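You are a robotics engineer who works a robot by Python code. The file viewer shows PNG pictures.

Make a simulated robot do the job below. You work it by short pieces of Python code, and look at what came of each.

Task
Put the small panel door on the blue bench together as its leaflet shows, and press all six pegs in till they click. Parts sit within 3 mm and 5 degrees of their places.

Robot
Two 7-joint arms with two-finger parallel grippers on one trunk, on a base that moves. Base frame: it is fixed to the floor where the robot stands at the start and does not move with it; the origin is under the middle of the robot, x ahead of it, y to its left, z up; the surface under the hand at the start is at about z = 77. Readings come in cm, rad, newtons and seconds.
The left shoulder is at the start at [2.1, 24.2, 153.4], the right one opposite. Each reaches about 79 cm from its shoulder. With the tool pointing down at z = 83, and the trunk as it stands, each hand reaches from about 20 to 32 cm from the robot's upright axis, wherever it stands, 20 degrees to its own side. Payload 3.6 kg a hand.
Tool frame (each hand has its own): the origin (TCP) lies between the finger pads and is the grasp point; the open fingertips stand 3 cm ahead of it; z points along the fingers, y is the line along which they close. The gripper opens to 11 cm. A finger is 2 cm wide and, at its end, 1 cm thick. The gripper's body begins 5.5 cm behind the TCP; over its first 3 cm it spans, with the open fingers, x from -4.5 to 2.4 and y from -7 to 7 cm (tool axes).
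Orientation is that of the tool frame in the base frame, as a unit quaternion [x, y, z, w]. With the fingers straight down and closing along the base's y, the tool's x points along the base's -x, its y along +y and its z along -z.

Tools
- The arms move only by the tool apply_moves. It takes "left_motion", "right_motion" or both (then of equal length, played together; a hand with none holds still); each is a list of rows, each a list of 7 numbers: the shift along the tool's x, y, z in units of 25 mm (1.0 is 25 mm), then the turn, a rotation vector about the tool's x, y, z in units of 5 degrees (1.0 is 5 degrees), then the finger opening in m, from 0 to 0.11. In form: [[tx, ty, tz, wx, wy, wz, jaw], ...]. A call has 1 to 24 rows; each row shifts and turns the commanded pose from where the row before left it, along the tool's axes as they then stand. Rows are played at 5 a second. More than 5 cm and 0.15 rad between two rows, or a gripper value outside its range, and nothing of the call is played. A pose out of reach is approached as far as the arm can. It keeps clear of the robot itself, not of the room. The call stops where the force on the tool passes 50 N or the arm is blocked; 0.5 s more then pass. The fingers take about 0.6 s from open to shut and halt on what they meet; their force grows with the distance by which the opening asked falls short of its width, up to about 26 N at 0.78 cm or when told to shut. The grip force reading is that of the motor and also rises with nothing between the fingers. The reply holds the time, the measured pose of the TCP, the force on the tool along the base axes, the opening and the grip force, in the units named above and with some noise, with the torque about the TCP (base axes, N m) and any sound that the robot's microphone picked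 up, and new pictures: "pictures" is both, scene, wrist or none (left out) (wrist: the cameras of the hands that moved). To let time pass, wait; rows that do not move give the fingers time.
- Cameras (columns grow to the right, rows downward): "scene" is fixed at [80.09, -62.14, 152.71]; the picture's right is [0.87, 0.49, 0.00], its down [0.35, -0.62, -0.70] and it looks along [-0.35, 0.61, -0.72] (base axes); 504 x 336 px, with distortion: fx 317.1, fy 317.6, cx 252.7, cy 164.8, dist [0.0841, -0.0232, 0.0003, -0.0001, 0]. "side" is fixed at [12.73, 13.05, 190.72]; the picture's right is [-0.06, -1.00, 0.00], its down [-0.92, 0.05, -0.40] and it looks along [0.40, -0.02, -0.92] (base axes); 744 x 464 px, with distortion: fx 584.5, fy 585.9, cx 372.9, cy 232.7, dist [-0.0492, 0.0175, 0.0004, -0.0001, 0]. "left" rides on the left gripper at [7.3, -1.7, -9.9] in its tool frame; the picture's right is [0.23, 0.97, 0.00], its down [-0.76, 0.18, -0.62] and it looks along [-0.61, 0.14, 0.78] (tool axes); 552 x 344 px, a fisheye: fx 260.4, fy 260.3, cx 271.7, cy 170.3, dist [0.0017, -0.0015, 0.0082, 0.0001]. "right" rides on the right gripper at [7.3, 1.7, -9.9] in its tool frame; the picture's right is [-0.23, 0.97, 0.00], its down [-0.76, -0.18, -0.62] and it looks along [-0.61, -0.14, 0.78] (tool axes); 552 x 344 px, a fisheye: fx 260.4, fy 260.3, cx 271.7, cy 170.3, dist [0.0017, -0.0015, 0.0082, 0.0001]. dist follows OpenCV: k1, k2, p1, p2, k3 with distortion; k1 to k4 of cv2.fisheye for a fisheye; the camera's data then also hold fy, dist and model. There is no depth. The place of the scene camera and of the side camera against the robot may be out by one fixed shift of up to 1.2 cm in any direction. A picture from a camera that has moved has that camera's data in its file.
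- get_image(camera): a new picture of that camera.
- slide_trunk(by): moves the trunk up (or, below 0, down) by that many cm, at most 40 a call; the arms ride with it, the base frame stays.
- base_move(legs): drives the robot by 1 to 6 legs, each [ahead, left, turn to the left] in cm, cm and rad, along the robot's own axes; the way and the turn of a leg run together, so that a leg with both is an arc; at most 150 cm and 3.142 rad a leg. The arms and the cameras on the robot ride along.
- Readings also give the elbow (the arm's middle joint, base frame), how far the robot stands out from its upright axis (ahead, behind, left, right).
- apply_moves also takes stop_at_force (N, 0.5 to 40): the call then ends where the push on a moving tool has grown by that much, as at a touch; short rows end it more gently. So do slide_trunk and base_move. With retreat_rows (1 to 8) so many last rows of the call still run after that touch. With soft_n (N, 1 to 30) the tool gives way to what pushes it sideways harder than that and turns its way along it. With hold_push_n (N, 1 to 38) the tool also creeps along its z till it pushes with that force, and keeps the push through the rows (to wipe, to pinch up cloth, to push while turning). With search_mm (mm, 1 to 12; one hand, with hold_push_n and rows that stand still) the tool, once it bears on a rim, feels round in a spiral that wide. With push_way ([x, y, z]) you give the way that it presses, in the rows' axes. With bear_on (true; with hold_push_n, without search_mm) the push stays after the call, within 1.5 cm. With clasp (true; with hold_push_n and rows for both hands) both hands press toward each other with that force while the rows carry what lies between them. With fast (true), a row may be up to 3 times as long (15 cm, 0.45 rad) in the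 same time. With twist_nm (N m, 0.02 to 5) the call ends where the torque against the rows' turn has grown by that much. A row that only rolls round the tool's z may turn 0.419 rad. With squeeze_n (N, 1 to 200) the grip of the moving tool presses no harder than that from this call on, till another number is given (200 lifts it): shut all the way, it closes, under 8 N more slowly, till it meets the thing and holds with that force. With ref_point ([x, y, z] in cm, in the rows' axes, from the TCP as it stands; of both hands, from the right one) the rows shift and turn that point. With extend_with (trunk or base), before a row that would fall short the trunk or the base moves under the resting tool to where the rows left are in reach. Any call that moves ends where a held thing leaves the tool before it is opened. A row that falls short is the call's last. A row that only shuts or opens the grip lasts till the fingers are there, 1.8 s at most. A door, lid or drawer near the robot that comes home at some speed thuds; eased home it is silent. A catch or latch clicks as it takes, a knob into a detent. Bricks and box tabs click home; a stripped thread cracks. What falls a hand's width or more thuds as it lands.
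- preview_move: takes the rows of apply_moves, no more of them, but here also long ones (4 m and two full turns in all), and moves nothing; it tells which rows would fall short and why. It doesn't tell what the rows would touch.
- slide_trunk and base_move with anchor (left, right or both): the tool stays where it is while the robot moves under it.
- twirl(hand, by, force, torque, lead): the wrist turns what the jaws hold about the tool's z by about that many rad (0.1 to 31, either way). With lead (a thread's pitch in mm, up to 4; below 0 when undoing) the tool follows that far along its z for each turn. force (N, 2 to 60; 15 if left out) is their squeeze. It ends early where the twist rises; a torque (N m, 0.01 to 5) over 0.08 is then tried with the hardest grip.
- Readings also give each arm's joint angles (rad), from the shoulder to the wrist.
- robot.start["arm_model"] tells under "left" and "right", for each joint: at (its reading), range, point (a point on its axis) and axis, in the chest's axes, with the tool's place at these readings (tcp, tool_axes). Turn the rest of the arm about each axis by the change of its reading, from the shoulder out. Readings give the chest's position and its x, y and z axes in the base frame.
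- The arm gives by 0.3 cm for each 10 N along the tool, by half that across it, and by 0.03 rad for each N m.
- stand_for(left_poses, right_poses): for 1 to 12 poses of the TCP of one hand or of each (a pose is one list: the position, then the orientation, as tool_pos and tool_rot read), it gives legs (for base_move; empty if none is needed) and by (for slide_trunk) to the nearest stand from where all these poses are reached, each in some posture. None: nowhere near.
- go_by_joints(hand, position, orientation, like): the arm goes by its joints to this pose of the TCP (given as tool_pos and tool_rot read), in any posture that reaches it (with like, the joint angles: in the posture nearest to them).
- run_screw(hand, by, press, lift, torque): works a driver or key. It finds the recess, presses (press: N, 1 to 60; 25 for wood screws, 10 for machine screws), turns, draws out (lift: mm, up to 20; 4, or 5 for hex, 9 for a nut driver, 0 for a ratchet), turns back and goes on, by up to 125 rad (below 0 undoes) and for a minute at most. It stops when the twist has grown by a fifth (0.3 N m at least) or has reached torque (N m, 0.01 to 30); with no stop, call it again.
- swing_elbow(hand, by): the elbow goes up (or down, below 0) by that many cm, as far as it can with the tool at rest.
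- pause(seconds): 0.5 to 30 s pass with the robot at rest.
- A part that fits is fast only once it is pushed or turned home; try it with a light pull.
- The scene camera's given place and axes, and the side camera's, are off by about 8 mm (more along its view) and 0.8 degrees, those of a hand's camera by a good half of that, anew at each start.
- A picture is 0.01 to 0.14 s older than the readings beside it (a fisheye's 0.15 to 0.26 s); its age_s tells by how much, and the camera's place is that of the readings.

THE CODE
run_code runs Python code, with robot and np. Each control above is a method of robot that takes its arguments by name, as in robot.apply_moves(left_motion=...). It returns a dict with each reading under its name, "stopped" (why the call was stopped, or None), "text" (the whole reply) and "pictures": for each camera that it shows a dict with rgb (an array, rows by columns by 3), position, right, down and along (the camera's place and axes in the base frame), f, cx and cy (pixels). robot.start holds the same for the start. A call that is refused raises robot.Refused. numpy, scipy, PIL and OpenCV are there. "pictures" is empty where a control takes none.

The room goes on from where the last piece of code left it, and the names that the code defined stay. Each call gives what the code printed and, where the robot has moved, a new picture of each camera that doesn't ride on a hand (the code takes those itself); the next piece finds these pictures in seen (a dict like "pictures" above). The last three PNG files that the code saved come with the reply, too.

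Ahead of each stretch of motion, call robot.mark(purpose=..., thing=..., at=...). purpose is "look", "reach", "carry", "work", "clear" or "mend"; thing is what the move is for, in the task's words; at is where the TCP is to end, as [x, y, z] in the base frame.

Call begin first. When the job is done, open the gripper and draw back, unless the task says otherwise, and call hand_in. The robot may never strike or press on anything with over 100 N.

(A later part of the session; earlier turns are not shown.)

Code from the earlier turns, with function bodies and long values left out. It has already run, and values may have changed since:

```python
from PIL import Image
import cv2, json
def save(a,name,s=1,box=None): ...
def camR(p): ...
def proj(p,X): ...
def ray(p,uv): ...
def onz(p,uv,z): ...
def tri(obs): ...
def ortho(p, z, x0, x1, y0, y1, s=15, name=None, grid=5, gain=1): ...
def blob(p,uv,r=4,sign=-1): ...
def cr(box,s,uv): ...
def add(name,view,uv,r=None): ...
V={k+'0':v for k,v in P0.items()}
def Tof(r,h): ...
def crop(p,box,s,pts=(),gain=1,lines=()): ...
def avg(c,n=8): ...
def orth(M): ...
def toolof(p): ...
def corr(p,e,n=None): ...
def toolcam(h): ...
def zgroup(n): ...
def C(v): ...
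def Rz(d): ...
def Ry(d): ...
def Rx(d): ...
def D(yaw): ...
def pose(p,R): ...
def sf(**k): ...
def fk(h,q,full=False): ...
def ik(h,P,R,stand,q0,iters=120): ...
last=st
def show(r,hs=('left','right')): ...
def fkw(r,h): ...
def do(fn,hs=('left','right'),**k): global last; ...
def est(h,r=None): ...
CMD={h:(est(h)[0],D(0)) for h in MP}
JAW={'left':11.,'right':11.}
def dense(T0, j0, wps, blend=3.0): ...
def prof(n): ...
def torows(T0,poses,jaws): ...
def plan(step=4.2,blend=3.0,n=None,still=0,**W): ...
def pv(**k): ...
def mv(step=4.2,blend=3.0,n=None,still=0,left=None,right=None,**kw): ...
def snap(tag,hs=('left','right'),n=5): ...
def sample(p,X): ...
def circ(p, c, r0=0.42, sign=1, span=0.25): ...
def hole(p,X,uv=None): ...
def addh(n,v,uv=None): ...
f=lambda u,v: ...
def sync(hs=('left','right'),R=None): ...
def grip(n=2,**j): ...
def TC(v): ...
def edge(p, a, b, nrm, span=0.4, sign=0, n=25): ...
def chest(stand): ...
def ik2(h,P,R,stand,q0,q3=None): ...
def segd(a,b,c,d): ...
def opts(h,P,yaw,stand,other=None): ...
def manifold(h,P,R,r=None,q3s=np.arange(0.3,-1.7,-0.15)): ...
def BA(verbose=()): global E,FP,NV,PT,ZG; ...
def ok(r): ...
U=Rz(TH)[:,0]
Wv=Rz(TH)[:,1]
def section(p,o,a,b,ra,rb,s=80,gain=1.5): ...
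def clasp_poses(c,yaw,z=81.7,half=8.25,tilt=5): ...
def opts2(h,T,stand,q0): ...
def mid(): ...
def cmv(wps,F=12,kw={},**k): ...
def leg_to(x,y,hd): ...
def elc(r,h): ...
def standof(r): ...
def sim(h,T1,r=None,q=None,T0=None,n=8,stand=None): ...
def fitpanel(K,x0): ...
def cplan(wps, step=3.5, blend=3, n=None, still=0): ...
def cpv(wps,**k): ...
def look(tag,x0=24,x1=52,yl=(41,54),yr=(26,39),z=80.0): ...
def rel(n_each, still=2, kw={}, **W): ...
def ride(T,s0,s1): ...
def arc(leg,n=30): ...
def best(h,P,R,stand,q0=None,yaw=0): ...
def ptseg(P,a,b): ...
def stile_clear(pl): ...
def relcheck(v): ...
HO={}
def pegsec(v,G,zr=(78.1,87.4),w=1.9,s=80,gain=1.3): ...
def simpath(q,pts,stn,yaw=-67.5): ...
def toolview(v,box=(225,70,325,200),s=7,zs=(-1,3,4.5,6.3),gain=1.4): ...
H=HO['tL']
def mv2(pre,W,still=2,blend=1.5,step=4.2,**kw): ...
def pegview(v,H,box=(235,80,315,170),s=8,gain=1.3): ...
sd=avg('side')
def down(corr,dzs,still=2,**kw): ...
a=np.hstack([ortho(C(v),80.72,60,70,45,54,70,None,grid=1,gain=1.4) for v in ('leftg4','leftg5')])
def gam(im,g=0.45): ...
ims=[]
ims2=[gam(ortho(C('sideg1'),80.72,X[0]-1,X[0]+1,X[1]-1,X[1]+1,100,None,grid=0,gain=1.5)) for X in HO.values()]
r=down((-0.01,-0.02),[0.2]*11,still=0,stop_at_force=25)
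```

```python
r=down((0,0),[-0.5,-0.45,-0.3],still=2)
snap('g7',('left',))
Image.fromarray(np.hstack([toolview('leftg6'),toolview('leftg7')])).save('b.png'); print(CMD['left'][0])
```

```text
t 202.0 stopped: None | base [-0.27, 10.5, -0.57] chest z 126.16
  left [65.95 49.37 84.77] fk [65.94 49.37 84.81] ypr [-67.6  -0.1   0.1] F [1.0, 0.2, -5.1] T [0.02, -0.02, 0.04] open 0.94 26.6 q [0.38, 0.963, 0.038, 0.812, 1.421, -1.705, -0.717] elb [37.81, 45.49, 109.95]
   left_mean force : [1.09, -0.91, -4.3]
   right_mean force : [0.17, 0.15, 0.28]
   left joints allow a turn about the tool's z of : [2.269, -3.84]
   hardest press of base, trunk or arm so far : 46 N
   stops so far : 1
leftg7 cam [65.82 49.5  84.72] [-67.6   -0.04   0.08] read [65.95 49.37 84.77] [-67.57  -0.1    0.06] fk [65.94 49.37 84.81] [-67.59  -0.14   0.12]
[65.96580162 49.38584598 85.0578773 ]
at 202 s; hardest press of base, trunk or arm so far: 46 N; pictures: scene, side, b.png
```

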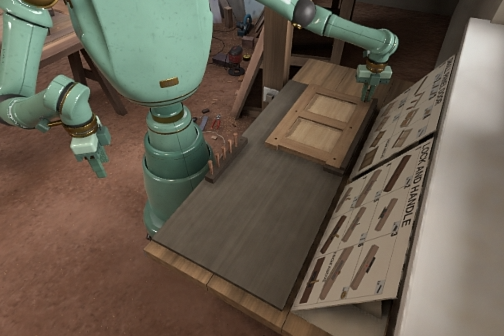

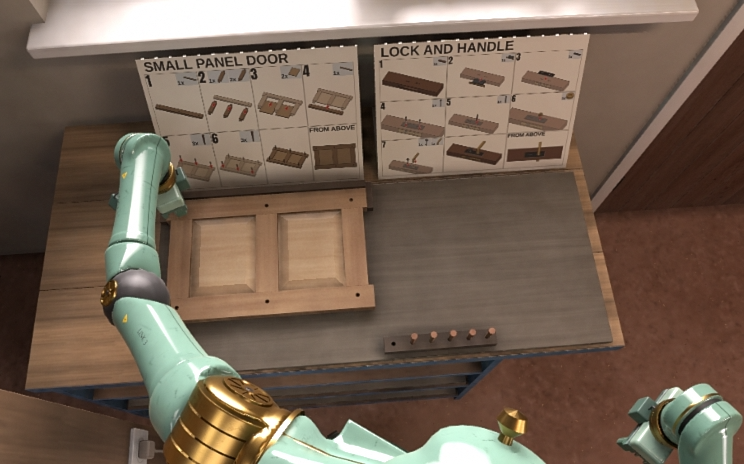

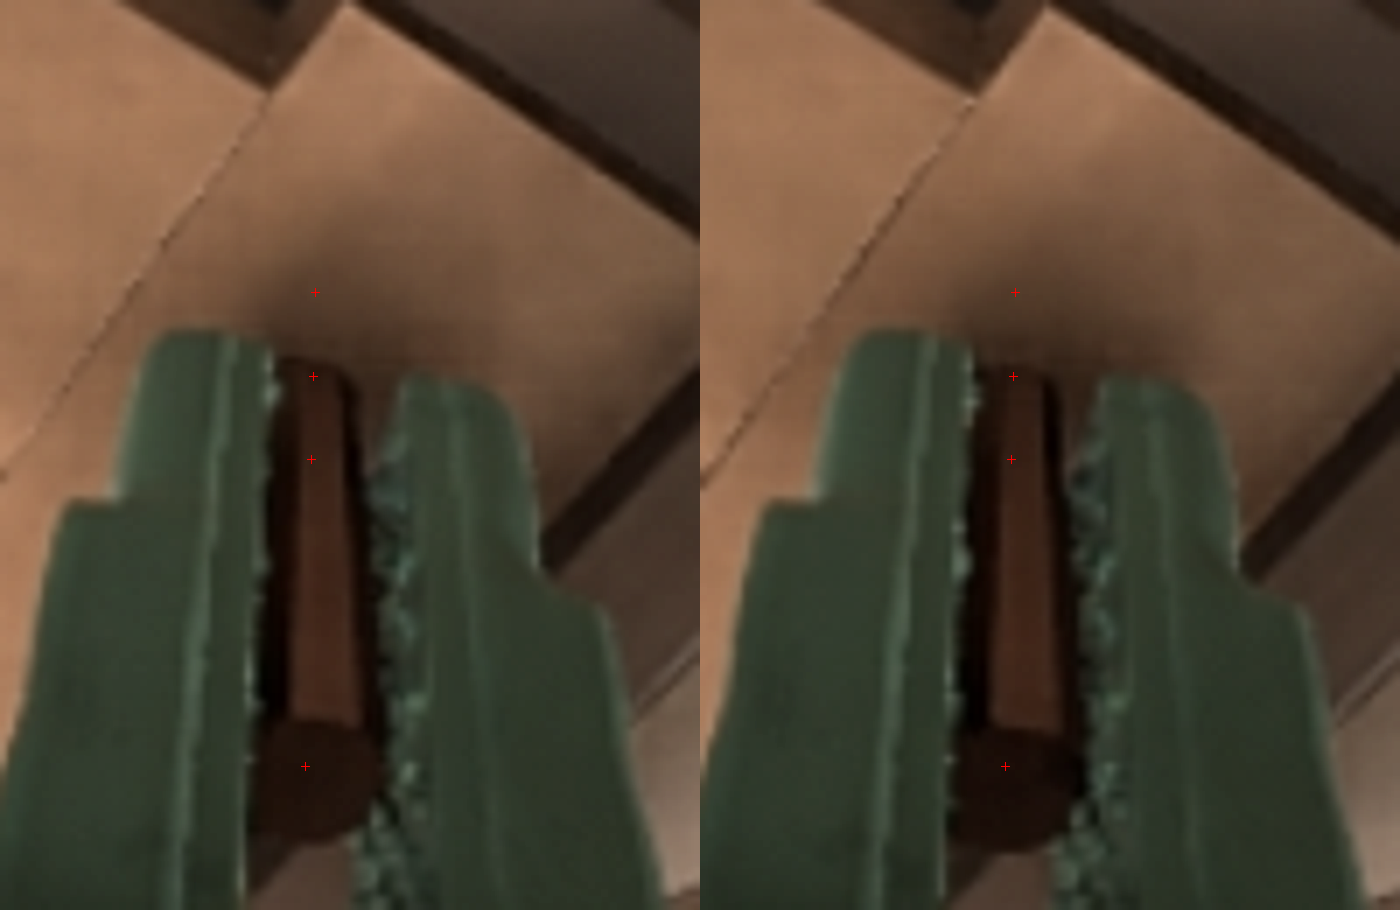

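```python
def mv3(pre,W,post=(),still=0,blend=1.5,step=4.4,**kw):
    p0,R=CMD['left']; j=JAW['left']; row=lambda d,j:[*map(float,R.T@np.array([0,0,d])/2.5),0,0,0,j/100]
    CMD['left']=(p0+[0,0,sum(pre)],R)
    rows,poses,js=plan(step,blend,None,0,left=W)['left']; CMD['left']=(p0,R)
    allr=[row(d,j) for d in pre]+list(rows)+[row(d,js[-1]) for d in list(post)+[0]*still]; assert len(allr)<=24,len(allr)
    t=robot.preview_move(left_motion=allr)['text']
    if 'every row is in reach' not in t: raise RuntimeError(t)
    r=do('apply_moves',hs=('left',),left_motion=allr,**kw)
    if ok(r): CMD['left']=(poses[-1][0]+[0,0,sum(post)],poses[-1][1]); JAW['left']=js[-1]
    else: sync(('left',)); raise RuntimeError('stopped')
    print('    cmd',CMD['left'][0].round(2)); return r
ORD=['','first','second','third','fourth','fifth','sixth']
def fetch(i):
    G=PT['G%d'%i]+[0.05,0.08,0]; p=CMD['left'][0]
    robot.mark(purpose='clear',thing=ORD[i-1]+' peg',at=[float(p[0]),float(p[1]),90.0])
    r=grip(1,left=2.7); assert r['left_opening']>2.0
    robot.mark(purpose='reach',thing=ORD[i]+' peg',at=[float(G[0]),float(G[1]),85.0])
    r=mv3([1.2,2.0,1.7],[((G[0]+0.2,G[1]+1.5,90.3),None,None),((G[0],G[1],89.7),None,None)],post=[-0.9,-1.5,-1.5,-0.8],still=1)
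    snap('p%da'%i,('left',))
fetch(2)
V['sidep2']=avg('side')
Image.fromarray(toolview('leftp2a')).save('b.png')
Image.fromarray(crop(avg('scene'),(270,60,390,190),8,gain=1.5)).save('a.png')
for n in HO:
    u,rr,e=hole(C('sidep2'),HO[n]); print(n,(onz(C('sidep2'),u,80.72)-HO[n]).round(2))
```

```text
t 203.0 stopped: None | base [-0.27, 10.5, -0.57] chest z 126.12
  left [65.9  49.26 84.81] fk [65.82 49.34 84.77] ypr [-67.6  -0.    0.2] F [-0.4, 0.2, 0.5] T [0.03, 0.03, -0.02] open 2.69 0.0 q [0.377, 0.963, 0.038, 0.815, 1.421, -1.707, -0.714] elb [37.62, 45.36, 109.87]
   left_mean force : [0.37, 0.1, -0.81]
   right_mean force : [-0.16, -0.02, -0.03]
   left joints allow a turn about the tool's z of : [2.269, -3.84]
   hardest press of base, trunk or arm so far : 46 N
   stops so far : 1
t 207.8 stopped: None | base [-0.27, 10.5, -0.57] chest z 126.11
  left [35.73  3.61 85.05] fk [35.74  3.68 85.07] ypr [-67.6   0.1   0.1] F [-0.1, 0.4, 0.2] T [-0.01, 0.01, -0.01] open 2.69 0.0 q [0.405, 0.45, -0.833, 1.99, 1.407, -2.321, 1.194] elb [32.49, 31.68, 99.12]
   left joints allow a turn about the tool's z of : [4.189, -2.094]
   hardest press of base, trunk or arm so far : 46 N
   stops so far : 1
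    cmd [35.74  3.68 85.  ]
leftp2a cam [35.82  3.82 85.02] [-67.58   0.09   0.03] read [35.73  3.61 85.05] [-67.57   0.06   0.1 ] fk [35.74  3.68 85.07] [-67.67   0.02   0.13]
tL [0.33 0.27 0.  ]
tM [-0.    0.01  0.  ]
tR [-0.  0.  0.]
nL [-0.02  0.02  0.  ]
nR [-0.    0.01  0.  ]
nM [-0.03  0.02  0.  ]
at 208 s; hardest press of base, trunk or arm so far: 46 N; pictures: scene, side, b.png, a.png
```

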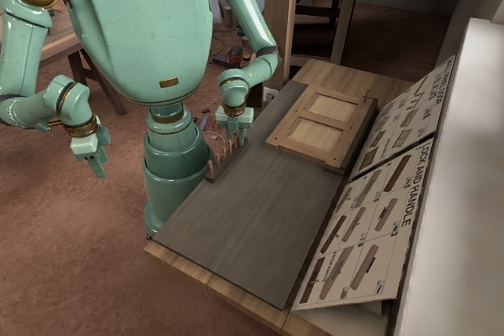

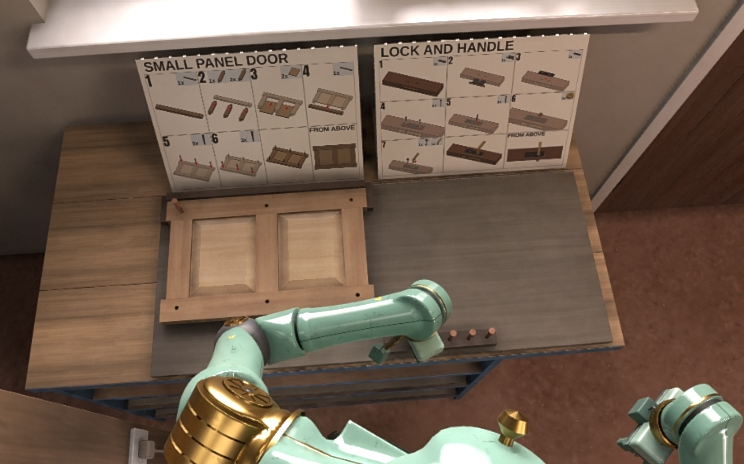

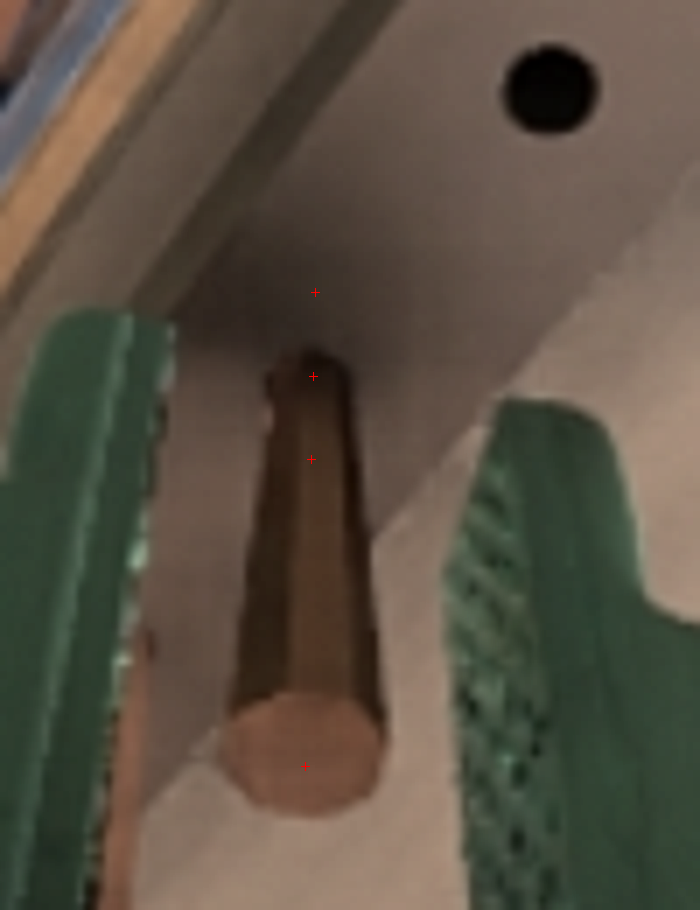

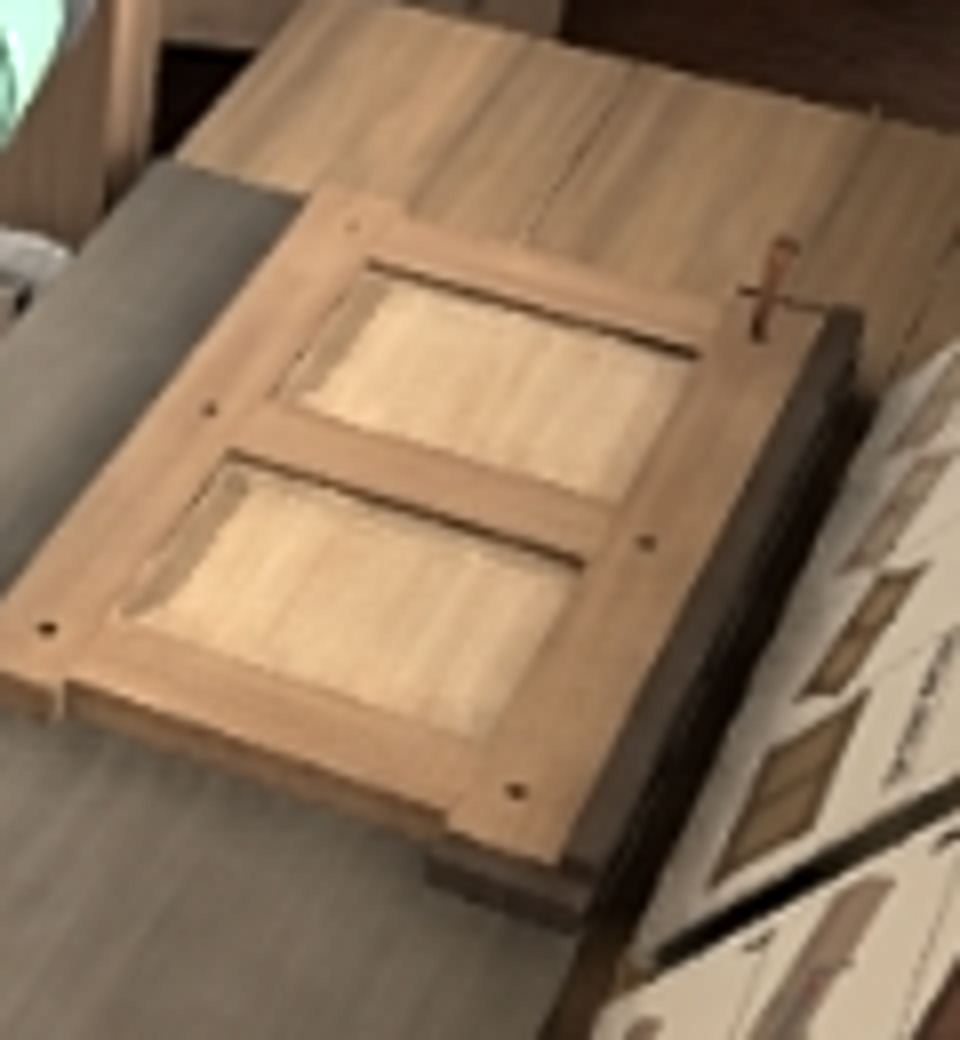

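```python
def holetool(v,H):
    # hole centre from its free (camera-side) rim, in the tool frame
    p=C(v); t,R=V[v]['tool']; d=p['position'][:2]-H[:2]; a0=np.arctan2(d[1],d[0]); c=H[:2].copy()
    for it in range(5):
        A=a0+np.radians(np.linspace(-95,95,39)); rr=np.linspace(0.15,0.75,61)
        P=np.stack([c[0]+np.cos(A)[:,None]*rr,c[1]+np.sin(A)[:,None]*rr,np.full((39,61),80.72)],-1)
        g=np.clip(np.gradient(sample(p,P),axis=1),0,None); w=np.clip(g-0.5*g.max(1,keepdims=True),0,None); re=(w*rr).sum(1)/np.maximum(w.sum(1),1e-9)
        M=np.c_[np.cos(A),np.sin(A),np.ones(39)]; s=np.linalg.lstsq(M,re,rcond=None)[0]; c=c+s[:2]
    X=np.r_[c,80.72]; print('hole',X.round(2),'r %.2f rms %.3f'%(s[2],np.std(M@s-re)),'in tool',(R.T@(X-t)).round(2)); return R.T@(X-t)
def carry(i,n,z=87.6):
    H=HO[n]
    r=grip(1,left=0); assert 0.85<r['left_opening']<1.15 and r['left_grasp_force']>20
    robot.mark(purpose='carry',thing=ORD[i]+' peg',at=[float(H[0]),float(H[1]),85.0])
    r=mv3([0.8,1.2,1.0,0.7],[((H[0]-1.2,H[1]-1.4,88.6),None,None),((H[0],H[1]+0.03,z),None,None)],still=2,step=4.2)
    v='leftp%db'%i; snap('p%db'%i,('left',)); holetool(v,H)
    Image.fromarray(pegview(v,H)).save('a.png'); Image.fromarray(np.hstack([toolview('leftg4'),toolview(v)])).save('b.png')
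holetool('leftg4',HO['tL'])
carry(2,'tM',87.7)
```

```text
hole [65.99 49.45 80.72] r 0.39 rms 0.006 in tool [0.07 0.09 6.61]
t 208.4 stopped: None | base [-0.27, 10.5, -0.57] chest z 126.11
  left [35.7   3.65 85.05] fk [35.7   3.78 85.02] ypr [-67.6  -0.    0.2] F [-0.3, -1.1, 1.1] T [-0.01, 0.04, 0.05] open 0.98 25.9 q [0.403, 0.452, -0.833, 1.991, 1.407, -2.32, 1.192] elb [32.52, 32.02, 98.96]
   left_mean force : [-0.03, -0.2, 0.39]
   right_mean force : [-0.07, -0.08, -0.04]
   left joints allow a turn about the tool's z of : [4.189, -2.094]
   hardest press of base, trunk or arm so far : 46 N
   stops so far : 1
t 212.2 stopped: None | base [-0.27, 10.5, -0.57] chest z 126.08
  left [66.05 31.67 87.61] fk [66.14 31.63 87.66] ypr [-67.6   0.1   0.1] F [-0.6, -1.1, 0.1] T [-0.02, 0.01, 0.0] open 0.98 26.1 q [0.492, 0.838, -0.173, 1.216, 1.477, -1.963, -0.119] elb [38.86, 41.3, 107.53]
   left_mean force : [-0.02, 0.28, 0.02]
   right_mean force : [0.08, -0.43, 0.05]
   left joints allow a turn about the tool's z of : [2.793, -3.142]
   hardest press of base, trunk or arm so far : 46 N
   stops so far : 1
    cmd [66.22 31.61 87.7 ]
leftp2b cam [66.   31.83 87.64] [-67.66   0.03   0.11] read [66.05 31.67 87.61] [-67.57   0.06   0.1 ] fk [66.14 31.63 87.66] [-67.65  -0.04   0.09]
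hole [66.22 31.56 80.72] r 0.42 rms 0.011 in tool [-0.13  0.07  6.91]
at 212 s; hardest press of base, trunk or arm so far: 46 N; pictures: scene, side, a.png, b.png
```

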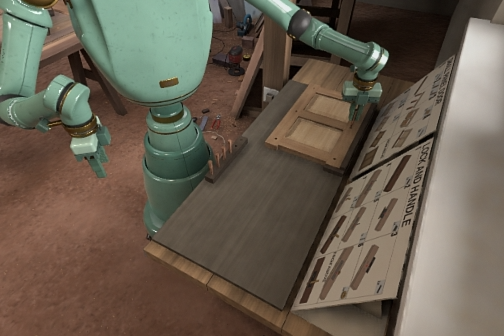

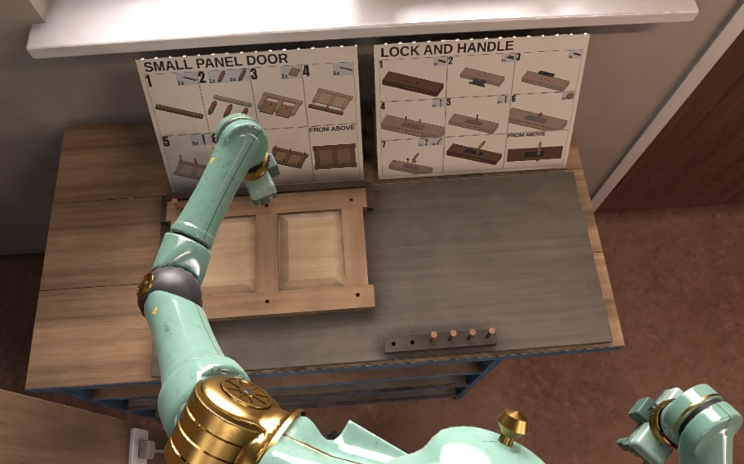

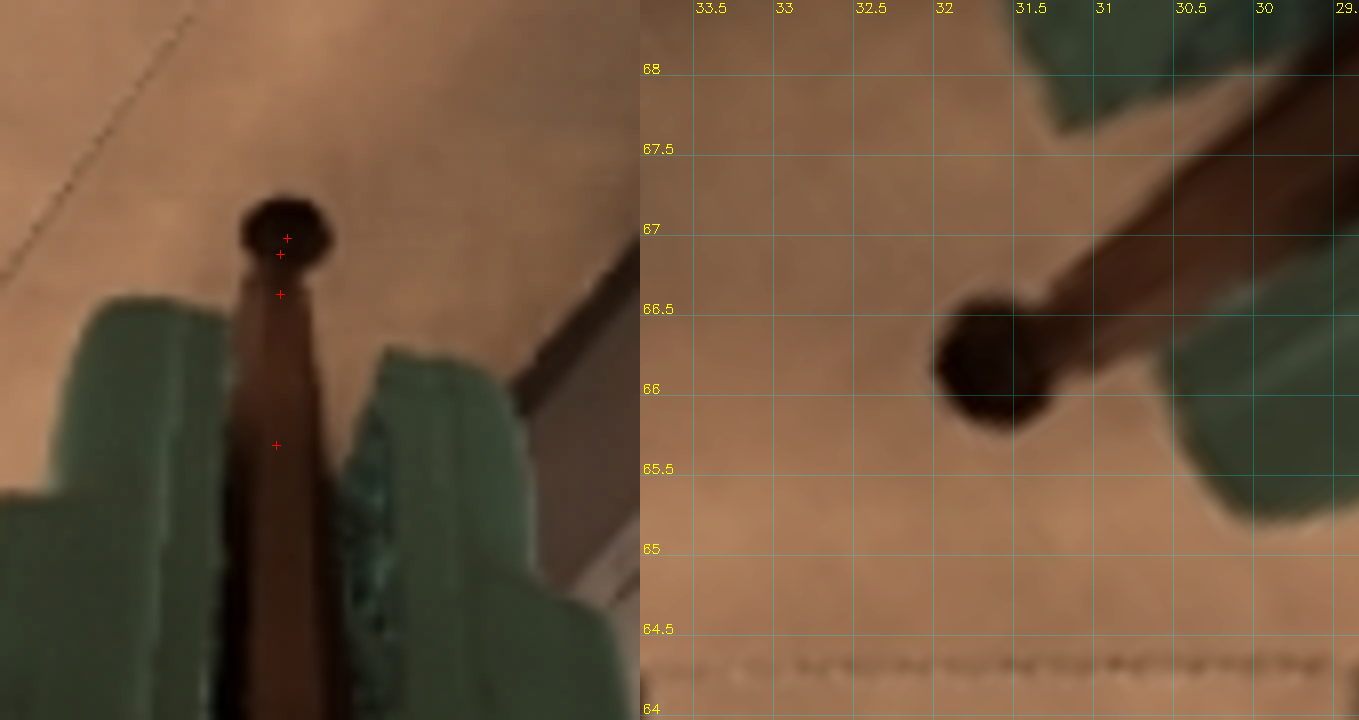

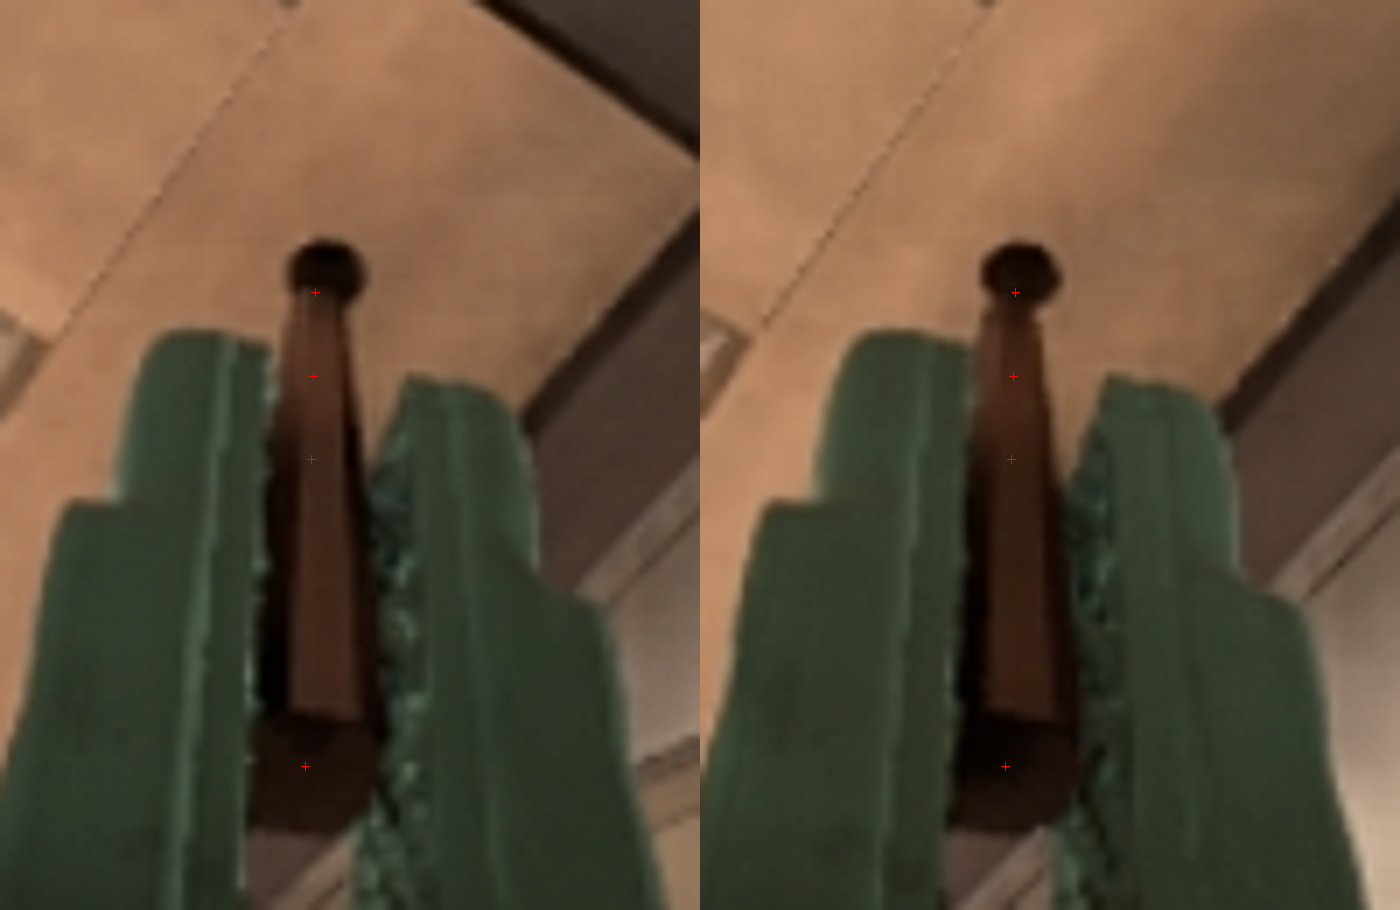

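```python
def press(i,n,corr,L,extra=1.2):
    # L: tip's distance ahead of the TCP
    H=HO[n]; z=(est('left')[0][2]+fkw(last,'left')[0][2])/2; gap=z-L-80.72
    robot.mark(purpose='work',thing=ORD[i]+' peg',at=[float(H[0]),float(H[1]),79.05+L])
    r=down(corr,[(gap+0.55)/5]*5,still=0,stop_at_force=5)
    z=(est('left')[0][2]+fkw(last,'left')[0][2])/2; depth=80.72-(z-L); print('depth %.2f'%depth)
    if (r['stopped'] or r['left_contact_force'][2]>3) and depth<0.3:
        snap('p%dc'%i,('left',)); Image.fromarray(pegview('leftp%dc'%i,H)).save('a.png'); return False
    tot=CMD['left'][0][2]-(79.05+L-extra)
    r=down((0,0),[tot/10]*10,still=0,stop_at_force=26)
    heard=r.get('heard'); snap('p%dc'%i,('left',)); vs=['leftp%db'%i,'leftp%dc'%i]
    if heard and 'snap' in str(heard):
        z=(est('left')[0][2]+fkw(last,'left')[0][2])/2; up=z+0.28-CMD['left'][0][2]
        r=down((0,0),[-0.4*up,-0.35*up,-0.25*up],still=2); snap('p%dd'%i,('left',)); vs.append('leftp%dd'%i)
    Image.fromarray(np.hstack([toolview(v,box=(235,70,315,200),s=6) for v in vs])).save('b.png')
    return heard
print(press(2,'tM',(0.0,0.1),6.07))
```

```text
t 213.5 stopped: None | base [-0.27, 10.5, -0.57] chest z 126.08
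  left [66.11 31.76 86.39] fk [66.2  31.73 86.35] ypr [-67.6   0.1  -0.1] F [0.1, 0.0, 0.3] T [-0.02, 0.01, 0.0] open 0.98 26.2 q [0.497, 0.82, -0.182, 1.173, 1.44, -1.922, -0.161] elb [38.68, 41.08, 107.04]
   left joints allow a turn about the tool's z of : [2.793, -4.363]
   hardest press of base, trunk or arm so far : 46 N
   stops so far : 1
depth 0.42
t 215.7 stopped: None | base [-0.27, 10.5, -0.57] chest z 126.16
  left [66.3  31.67 84.72] fk [66.33 31.61 84.95] ypr [-67.6  -0.3   0.2] F [-2.3, 0.1, 16.0] T [-0.07, 0.08, -0.01] open 0.98 25.6 q [0.508, 0.794, -0.19, 1.114, 1.389, -1.855, -0.218] elb [38.96, 40.1, 106.77]
   left joints allow a turn about the tool's z of : [2.793, -4.363]
   heard : snap
   hardest press of base, trunk or arm so far : 46 N
   stops so far : 1
leftp2c cam [66.29 31.75 84.87] [-67.56  -0.11   0.22] read [66.3  31.67 84.72] [-67.57  -0.29   0.19] fk [66.33 31.61 84.95] [-67.58  -0.29   0.29]
t 216.9 stopped: None | base [-0.27, 10.5, -0.57] chest z 126.1
  left [66.19 31.76 84.83] fk [66.25 31.61 84.91] ypr [-67.6   0.    0. ] F [-0.5, -0.8, -6.7] T [-0.05, 0.03, 0.02] open 0.98 25.5 q [0.496, 0.801, -0.188, 1.136, 1.403, -1.869, -0.201] elb [38.63, 40.25, 106.72]
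   left_mean force : [-0.08, -0.65, -5.14]
   right_mean force : [0.03, 0.01, 0.04]
   left joints allow a turn about the tool's z of : [2.793, -4.363]
   hardest press of base, trunk or arm so far : 46 N
   stops so far : 1
leftp2d cam [66.22 31.93 84.9 ] [-67.69   0.02   0.  ] read [66.19 31.76 84.83] [-67.57   0.     0.  ] fk [66.25 31.61 84.91] [-67.65  -0.11  -0.02]
snap
at 217 s; hardest press of base, trunk or arm so far: 46 N; pictures: scene, side, b.png
```

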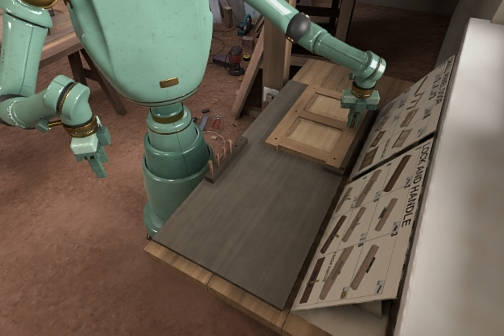

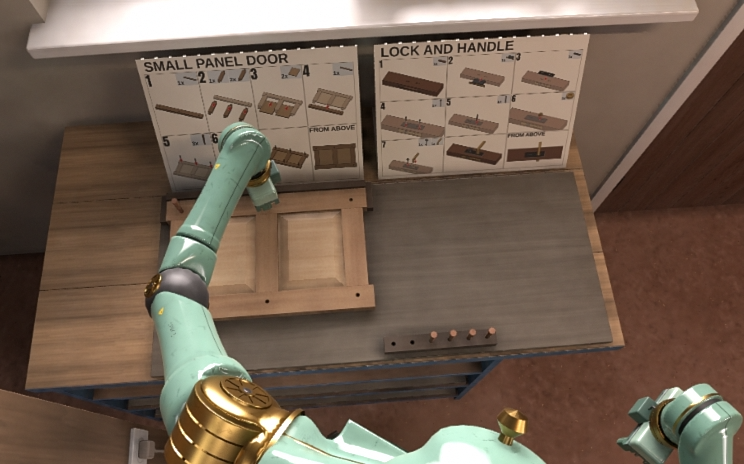

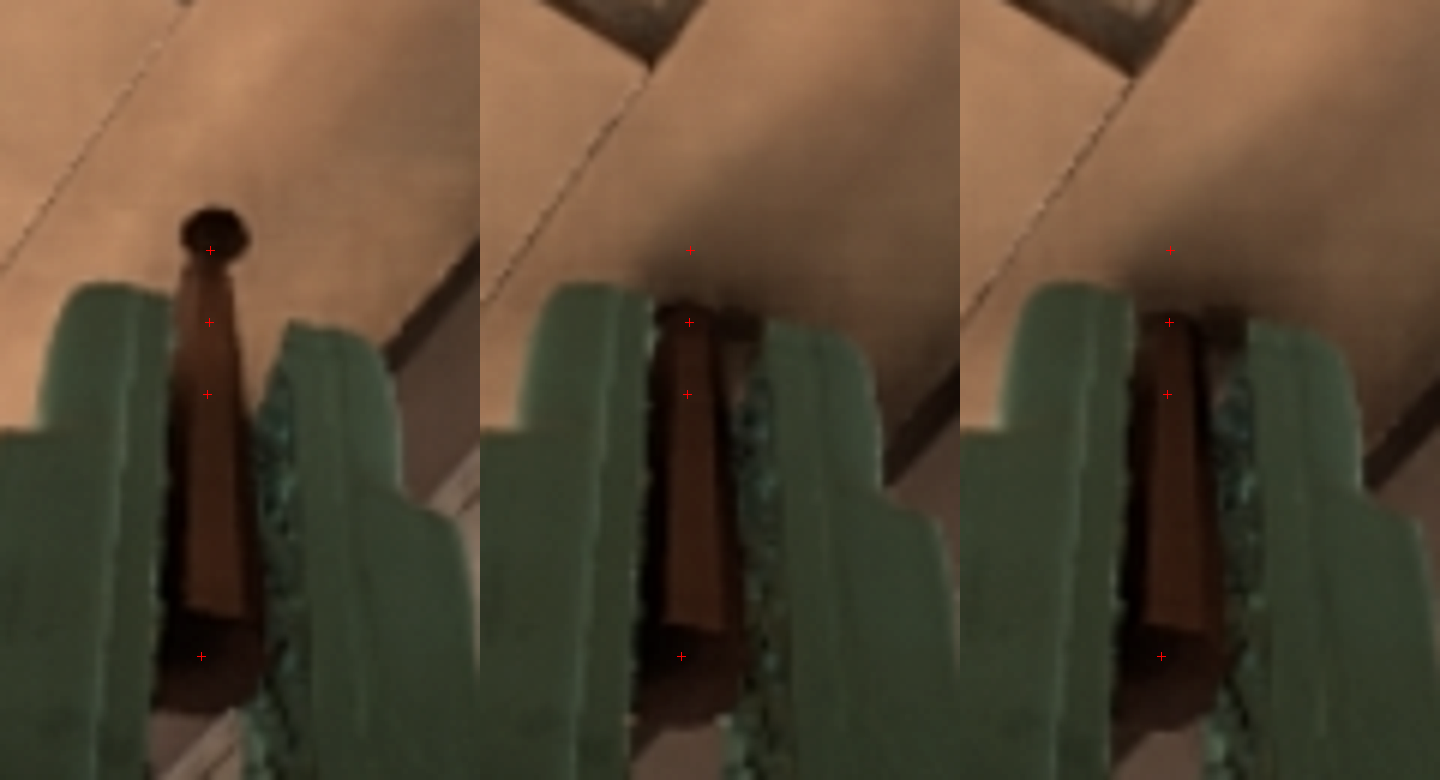

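```python
Image.fromarray(np.vstack([crop(V[v],(276,0,552,344),3.4,gain=1.3) for v in ['leftp2b']])).save('a.png')
# leaflet plane: find views that see the finished picture best
O=np.array([73.0,0,77.0]); Bv=np.array([16,0,26.5]); Bv=Bv/np.linalg.norm(Bv); Nn=np.cross([0,1,0],Bv)
sd=C('sidep2'); d=ray(sd,np.array([287.,157])); X=sd['position']+d*((O-sd['position'])@Nn)/(d@Nn); print(X)
cand=[]
for v in V:
    if v.startswith(('left','right')):
        p=C(v); u=proj(p,X); dist=np.linalg.norm(X-p['position'])
        if 15<u[0]<537 and 10<u[1]<335 and not(70<u[0]<450 and u[1]>200): cand.append((round(dist,1),v,u.round(0)))
cand.sort(key=lambda c:c[0]); print(cand[:8])
def flat(v,s=70):
    A=np.arange(-5.5,5.5,1/s); B=np.arange(3.5,-3.5,-1/s); p=C(v)
    uv=proj(p,X-A[None,:,None]*np.array([0,1,0.])+B[:,None,None]*Bv).astype(np.float32)
    return np.clip(cv2.remap(p['rgb'],uv[...,0],uv[...,1],cv2.INTER_CUBIC)*1.5,0,255).astype(np.uint8)
im=[flat(c[1]) for c in cand[:3]]+[flat('sidep2')]
Image.fromarray(np.vstack([np.hstack(im[:2]),np.hstack(im[2:])])).save('b.png')
```

```text
[76.39132848 26.92452913 82.61688779]
[(np.float64(31.9), 'left7', array([ 28., 239.])), (np.float64(34.5), 'left6', array([ 41., 256.])), (np.float64(39.8), 'left9', array([488., 220.])), (np.float64(41.2), 'left37', array([536., 246.])), (np.float64(44.7), 'right37', array([ 42., 282.])), (np.float64(48.6), 'left2', array([31., 13.])), (np.float64(49.6), 'right36', array([ 27., 278.])), (np.float64(50.6), 'left28', array([455., 306.]))]
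at 217 s; hardest press of base, trunk or arm so far: 46 N; pictures: a.png, b.png
```

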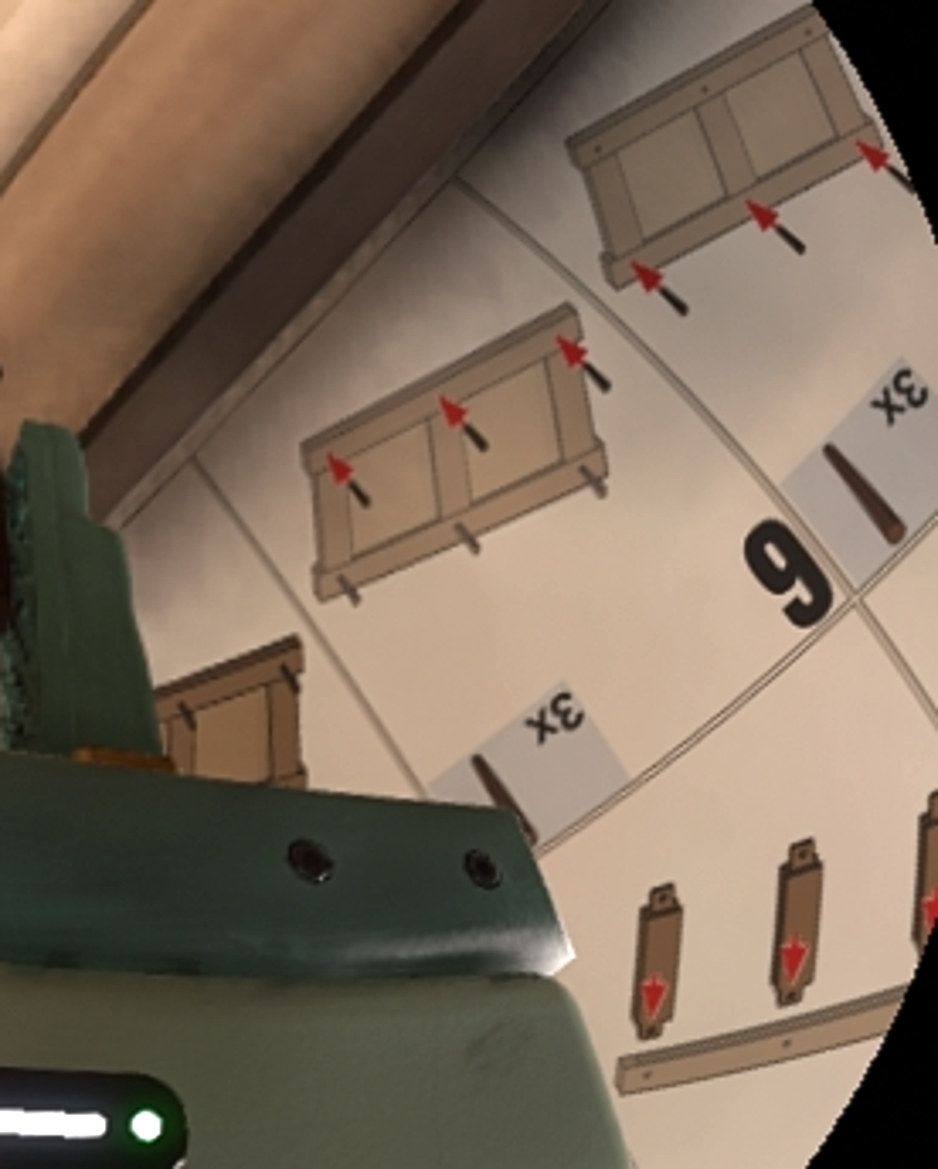

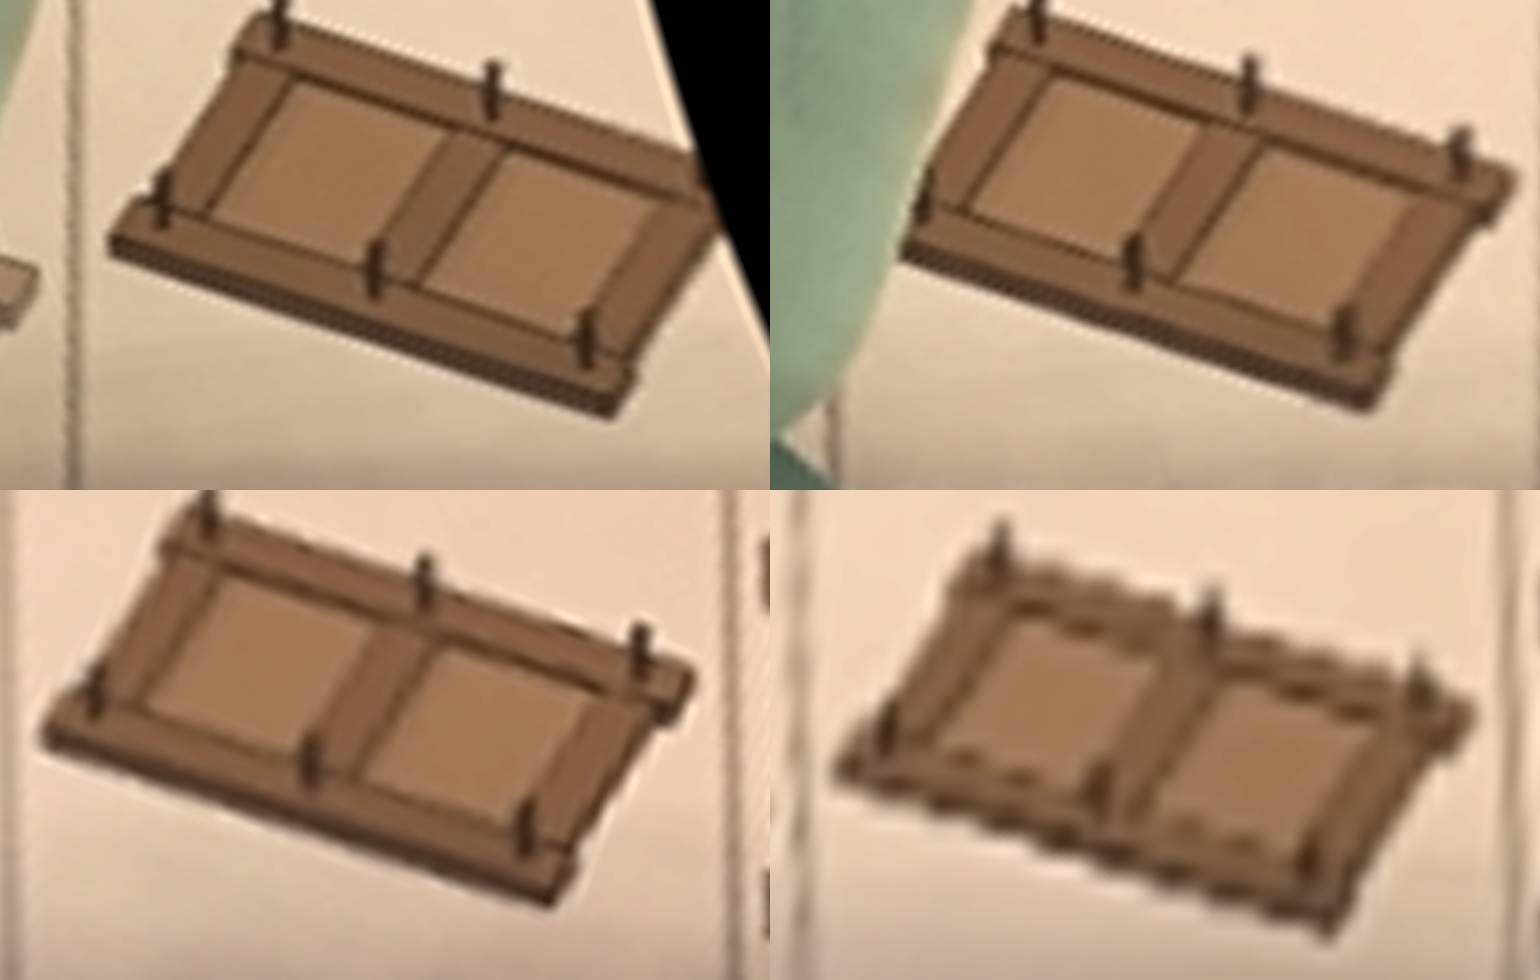

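```python
def topoff(v):
    # the peg top's place in the picture against the second peg's, in px
    a=cv2.cvtColor(V['leftp2a']['rgb'],cv2.COLOR_RGB2LAB)[150:192,252:285]; b=cv2.cvtColor(V[v]['rgb'],cv2.COLOR_RGB2LAB)[135:207,240:297]
    m=cv2.matchTemplate(b,a,cv2.TM_CCOEFF_NORMED); _,mx,_,loc=cv2.minMaxLoc(m); o=np.array(loc)-[12,15]; print('top offset px',o,round(mx,2)); return o,mx
def holes_now(ns):
    sd=C(avg('side'))
    for n in ns:
        u,rr,e=hole(sd,HO[n]); print(n,(onz(sd,u,80.72)-HO[n]).round(2)[:2],end='; ')
    print()
for i in range(3,7): PT['G%d'%i]=PT['G%d'%i]+[0.02,-0.1,0]
fetch(3); o,mx=topoff('leftp3a'); holes_now(['tR','nL','nM','nR'])
Image.fromarray(toolview('leftp3a')).save('c.png')
if mx>0.7 and np.abs(o).max()<=7: carry(3,'tR',87.6)
```

```text
t 218.3 stopped: None | base [-0.27, 10.5, -0.57] chest z 126.13
  left [66.26 31.79 84.93] fk [66.35 31.67 85.01] ypr [-67.6   0.2   0. ] F [-0.6, 0.1, 0.1] T [0.0, 0.03, 0.0] open 2.68 0.0 q [0.499, 0.801, -0.19, 1.134, 1.4, -1.869, -0.199] elb [38.81, 40.65, 106.68]
   left_mean force : [0.14, 0.24, -0.48]
   right_mean force : [0.27, -0.18, -0.09]
   left joints allow a turn about the tool's z of : [2.793, -4.363]
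   hardest press of base, trunk or arm so far : 46 N
   stops so far : 1
t 222.5 stopped: None | base [-0.27, 10.5, -0.57] chest z 126.17
  left [35.81  0.08 85.19] fk [35.92  0.04 85.18] ypr [-67.6   0.1  -0.2] F [-0.9, -0.4, -0.4] T [-0.01, 0.01, 0.0] open 2.68 0.0 q [0.504, 0.375, -0.902, 1.881, 1.41, -2.295, 1.213] elb [33.82, 28.31, 99.35]
   left joints allow a turn about the tool's z of : [4.189, -2.094]
   hardest press of base, trunk or arm so far : 46 N
   stops so far : 1
    cmd [35.74 -0.02 85.  ]
leftp3a cam [35.83  0.24 85.13] [-67.53   0.14  -0.01] read [35.81  0.08 85.19] [-67.57   0.13  -0.22] fk [35.92  0.04 85.18] [-67.58  -0.04  -0.06]
top offset px [ 0 -2] 0.98
tR [-0.01  0.  ]; nL [-0.02  0.02]; nM [-0.03  0.02]; nR [-0.01  0.01]; 
t 223.1 stopped: None | base [-0.27, 10.5, -0.57] chest z 126.17
  left [35.72  0.17 85.08] fk [35.84  0.14 85.11] ypr [-67.6   0.1  -0.2] F [0.1, -0.1, 1.2] T [-0.02, -0.01, 0.0] open 0.98 26.0 q [0.501, 0.377, -0.902, 1.883, 1.41, -2.293, 1.211] elb [33.94, 28.58, 99.34]
   left_mean force : [0.16, -0.22, -0.08]
   right_mean force : [0.18, 0.04, 0.15]
   left joints allow a turn about the tool's z of : [4.189, -2.094]
   hardest press of base, trunk or arm so far : 46 N
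   stops so far : 1
t 226.9 stopped: None | base [-0.27, 10.5, -0.57] chest z 126.14
  left [66.56 13.87 87.74] fk [66.55 13.82 87.79] ypr [-67.6   0.1  -0.2] F [0.3, -0.3, -0.2] T [0.0, 0.0, -0.01] open 0.96 26.1 q [0.82, 0.543, -0.464, 1.059, 1.361, -1.998, 0.133] elb [42.58, 29.74, 107.23]
   left_mean force : [0.32, -0.13, -0.13]
   right_mean force : [0.0, 0.03, -0.14]
   left joints allow a turn about the tool's z of : [3.142, -4.014]
   hardest press of base, trunk or arm so far : 46 N
   stops so far : 1
    cmd [66.51 13.84 87.6 ]
leftp3b cam [66.54 13.91 87.79] [-67.49   0.01  -0.03] read [66.56 13.87 87.74] [-67.57   0.13  -0.22] fk [66.55 13.82 87.79] [-67.57   0.09  -0.11]
hole [66.56 13.93 80.72] r 0.40 rms 0.013 in tool [0.07 0.05 7.05]
at 227 s; hardest press of base, trunk or arm so far: 46 N; pictures: scene, side, c.png, a.png, b.png
```

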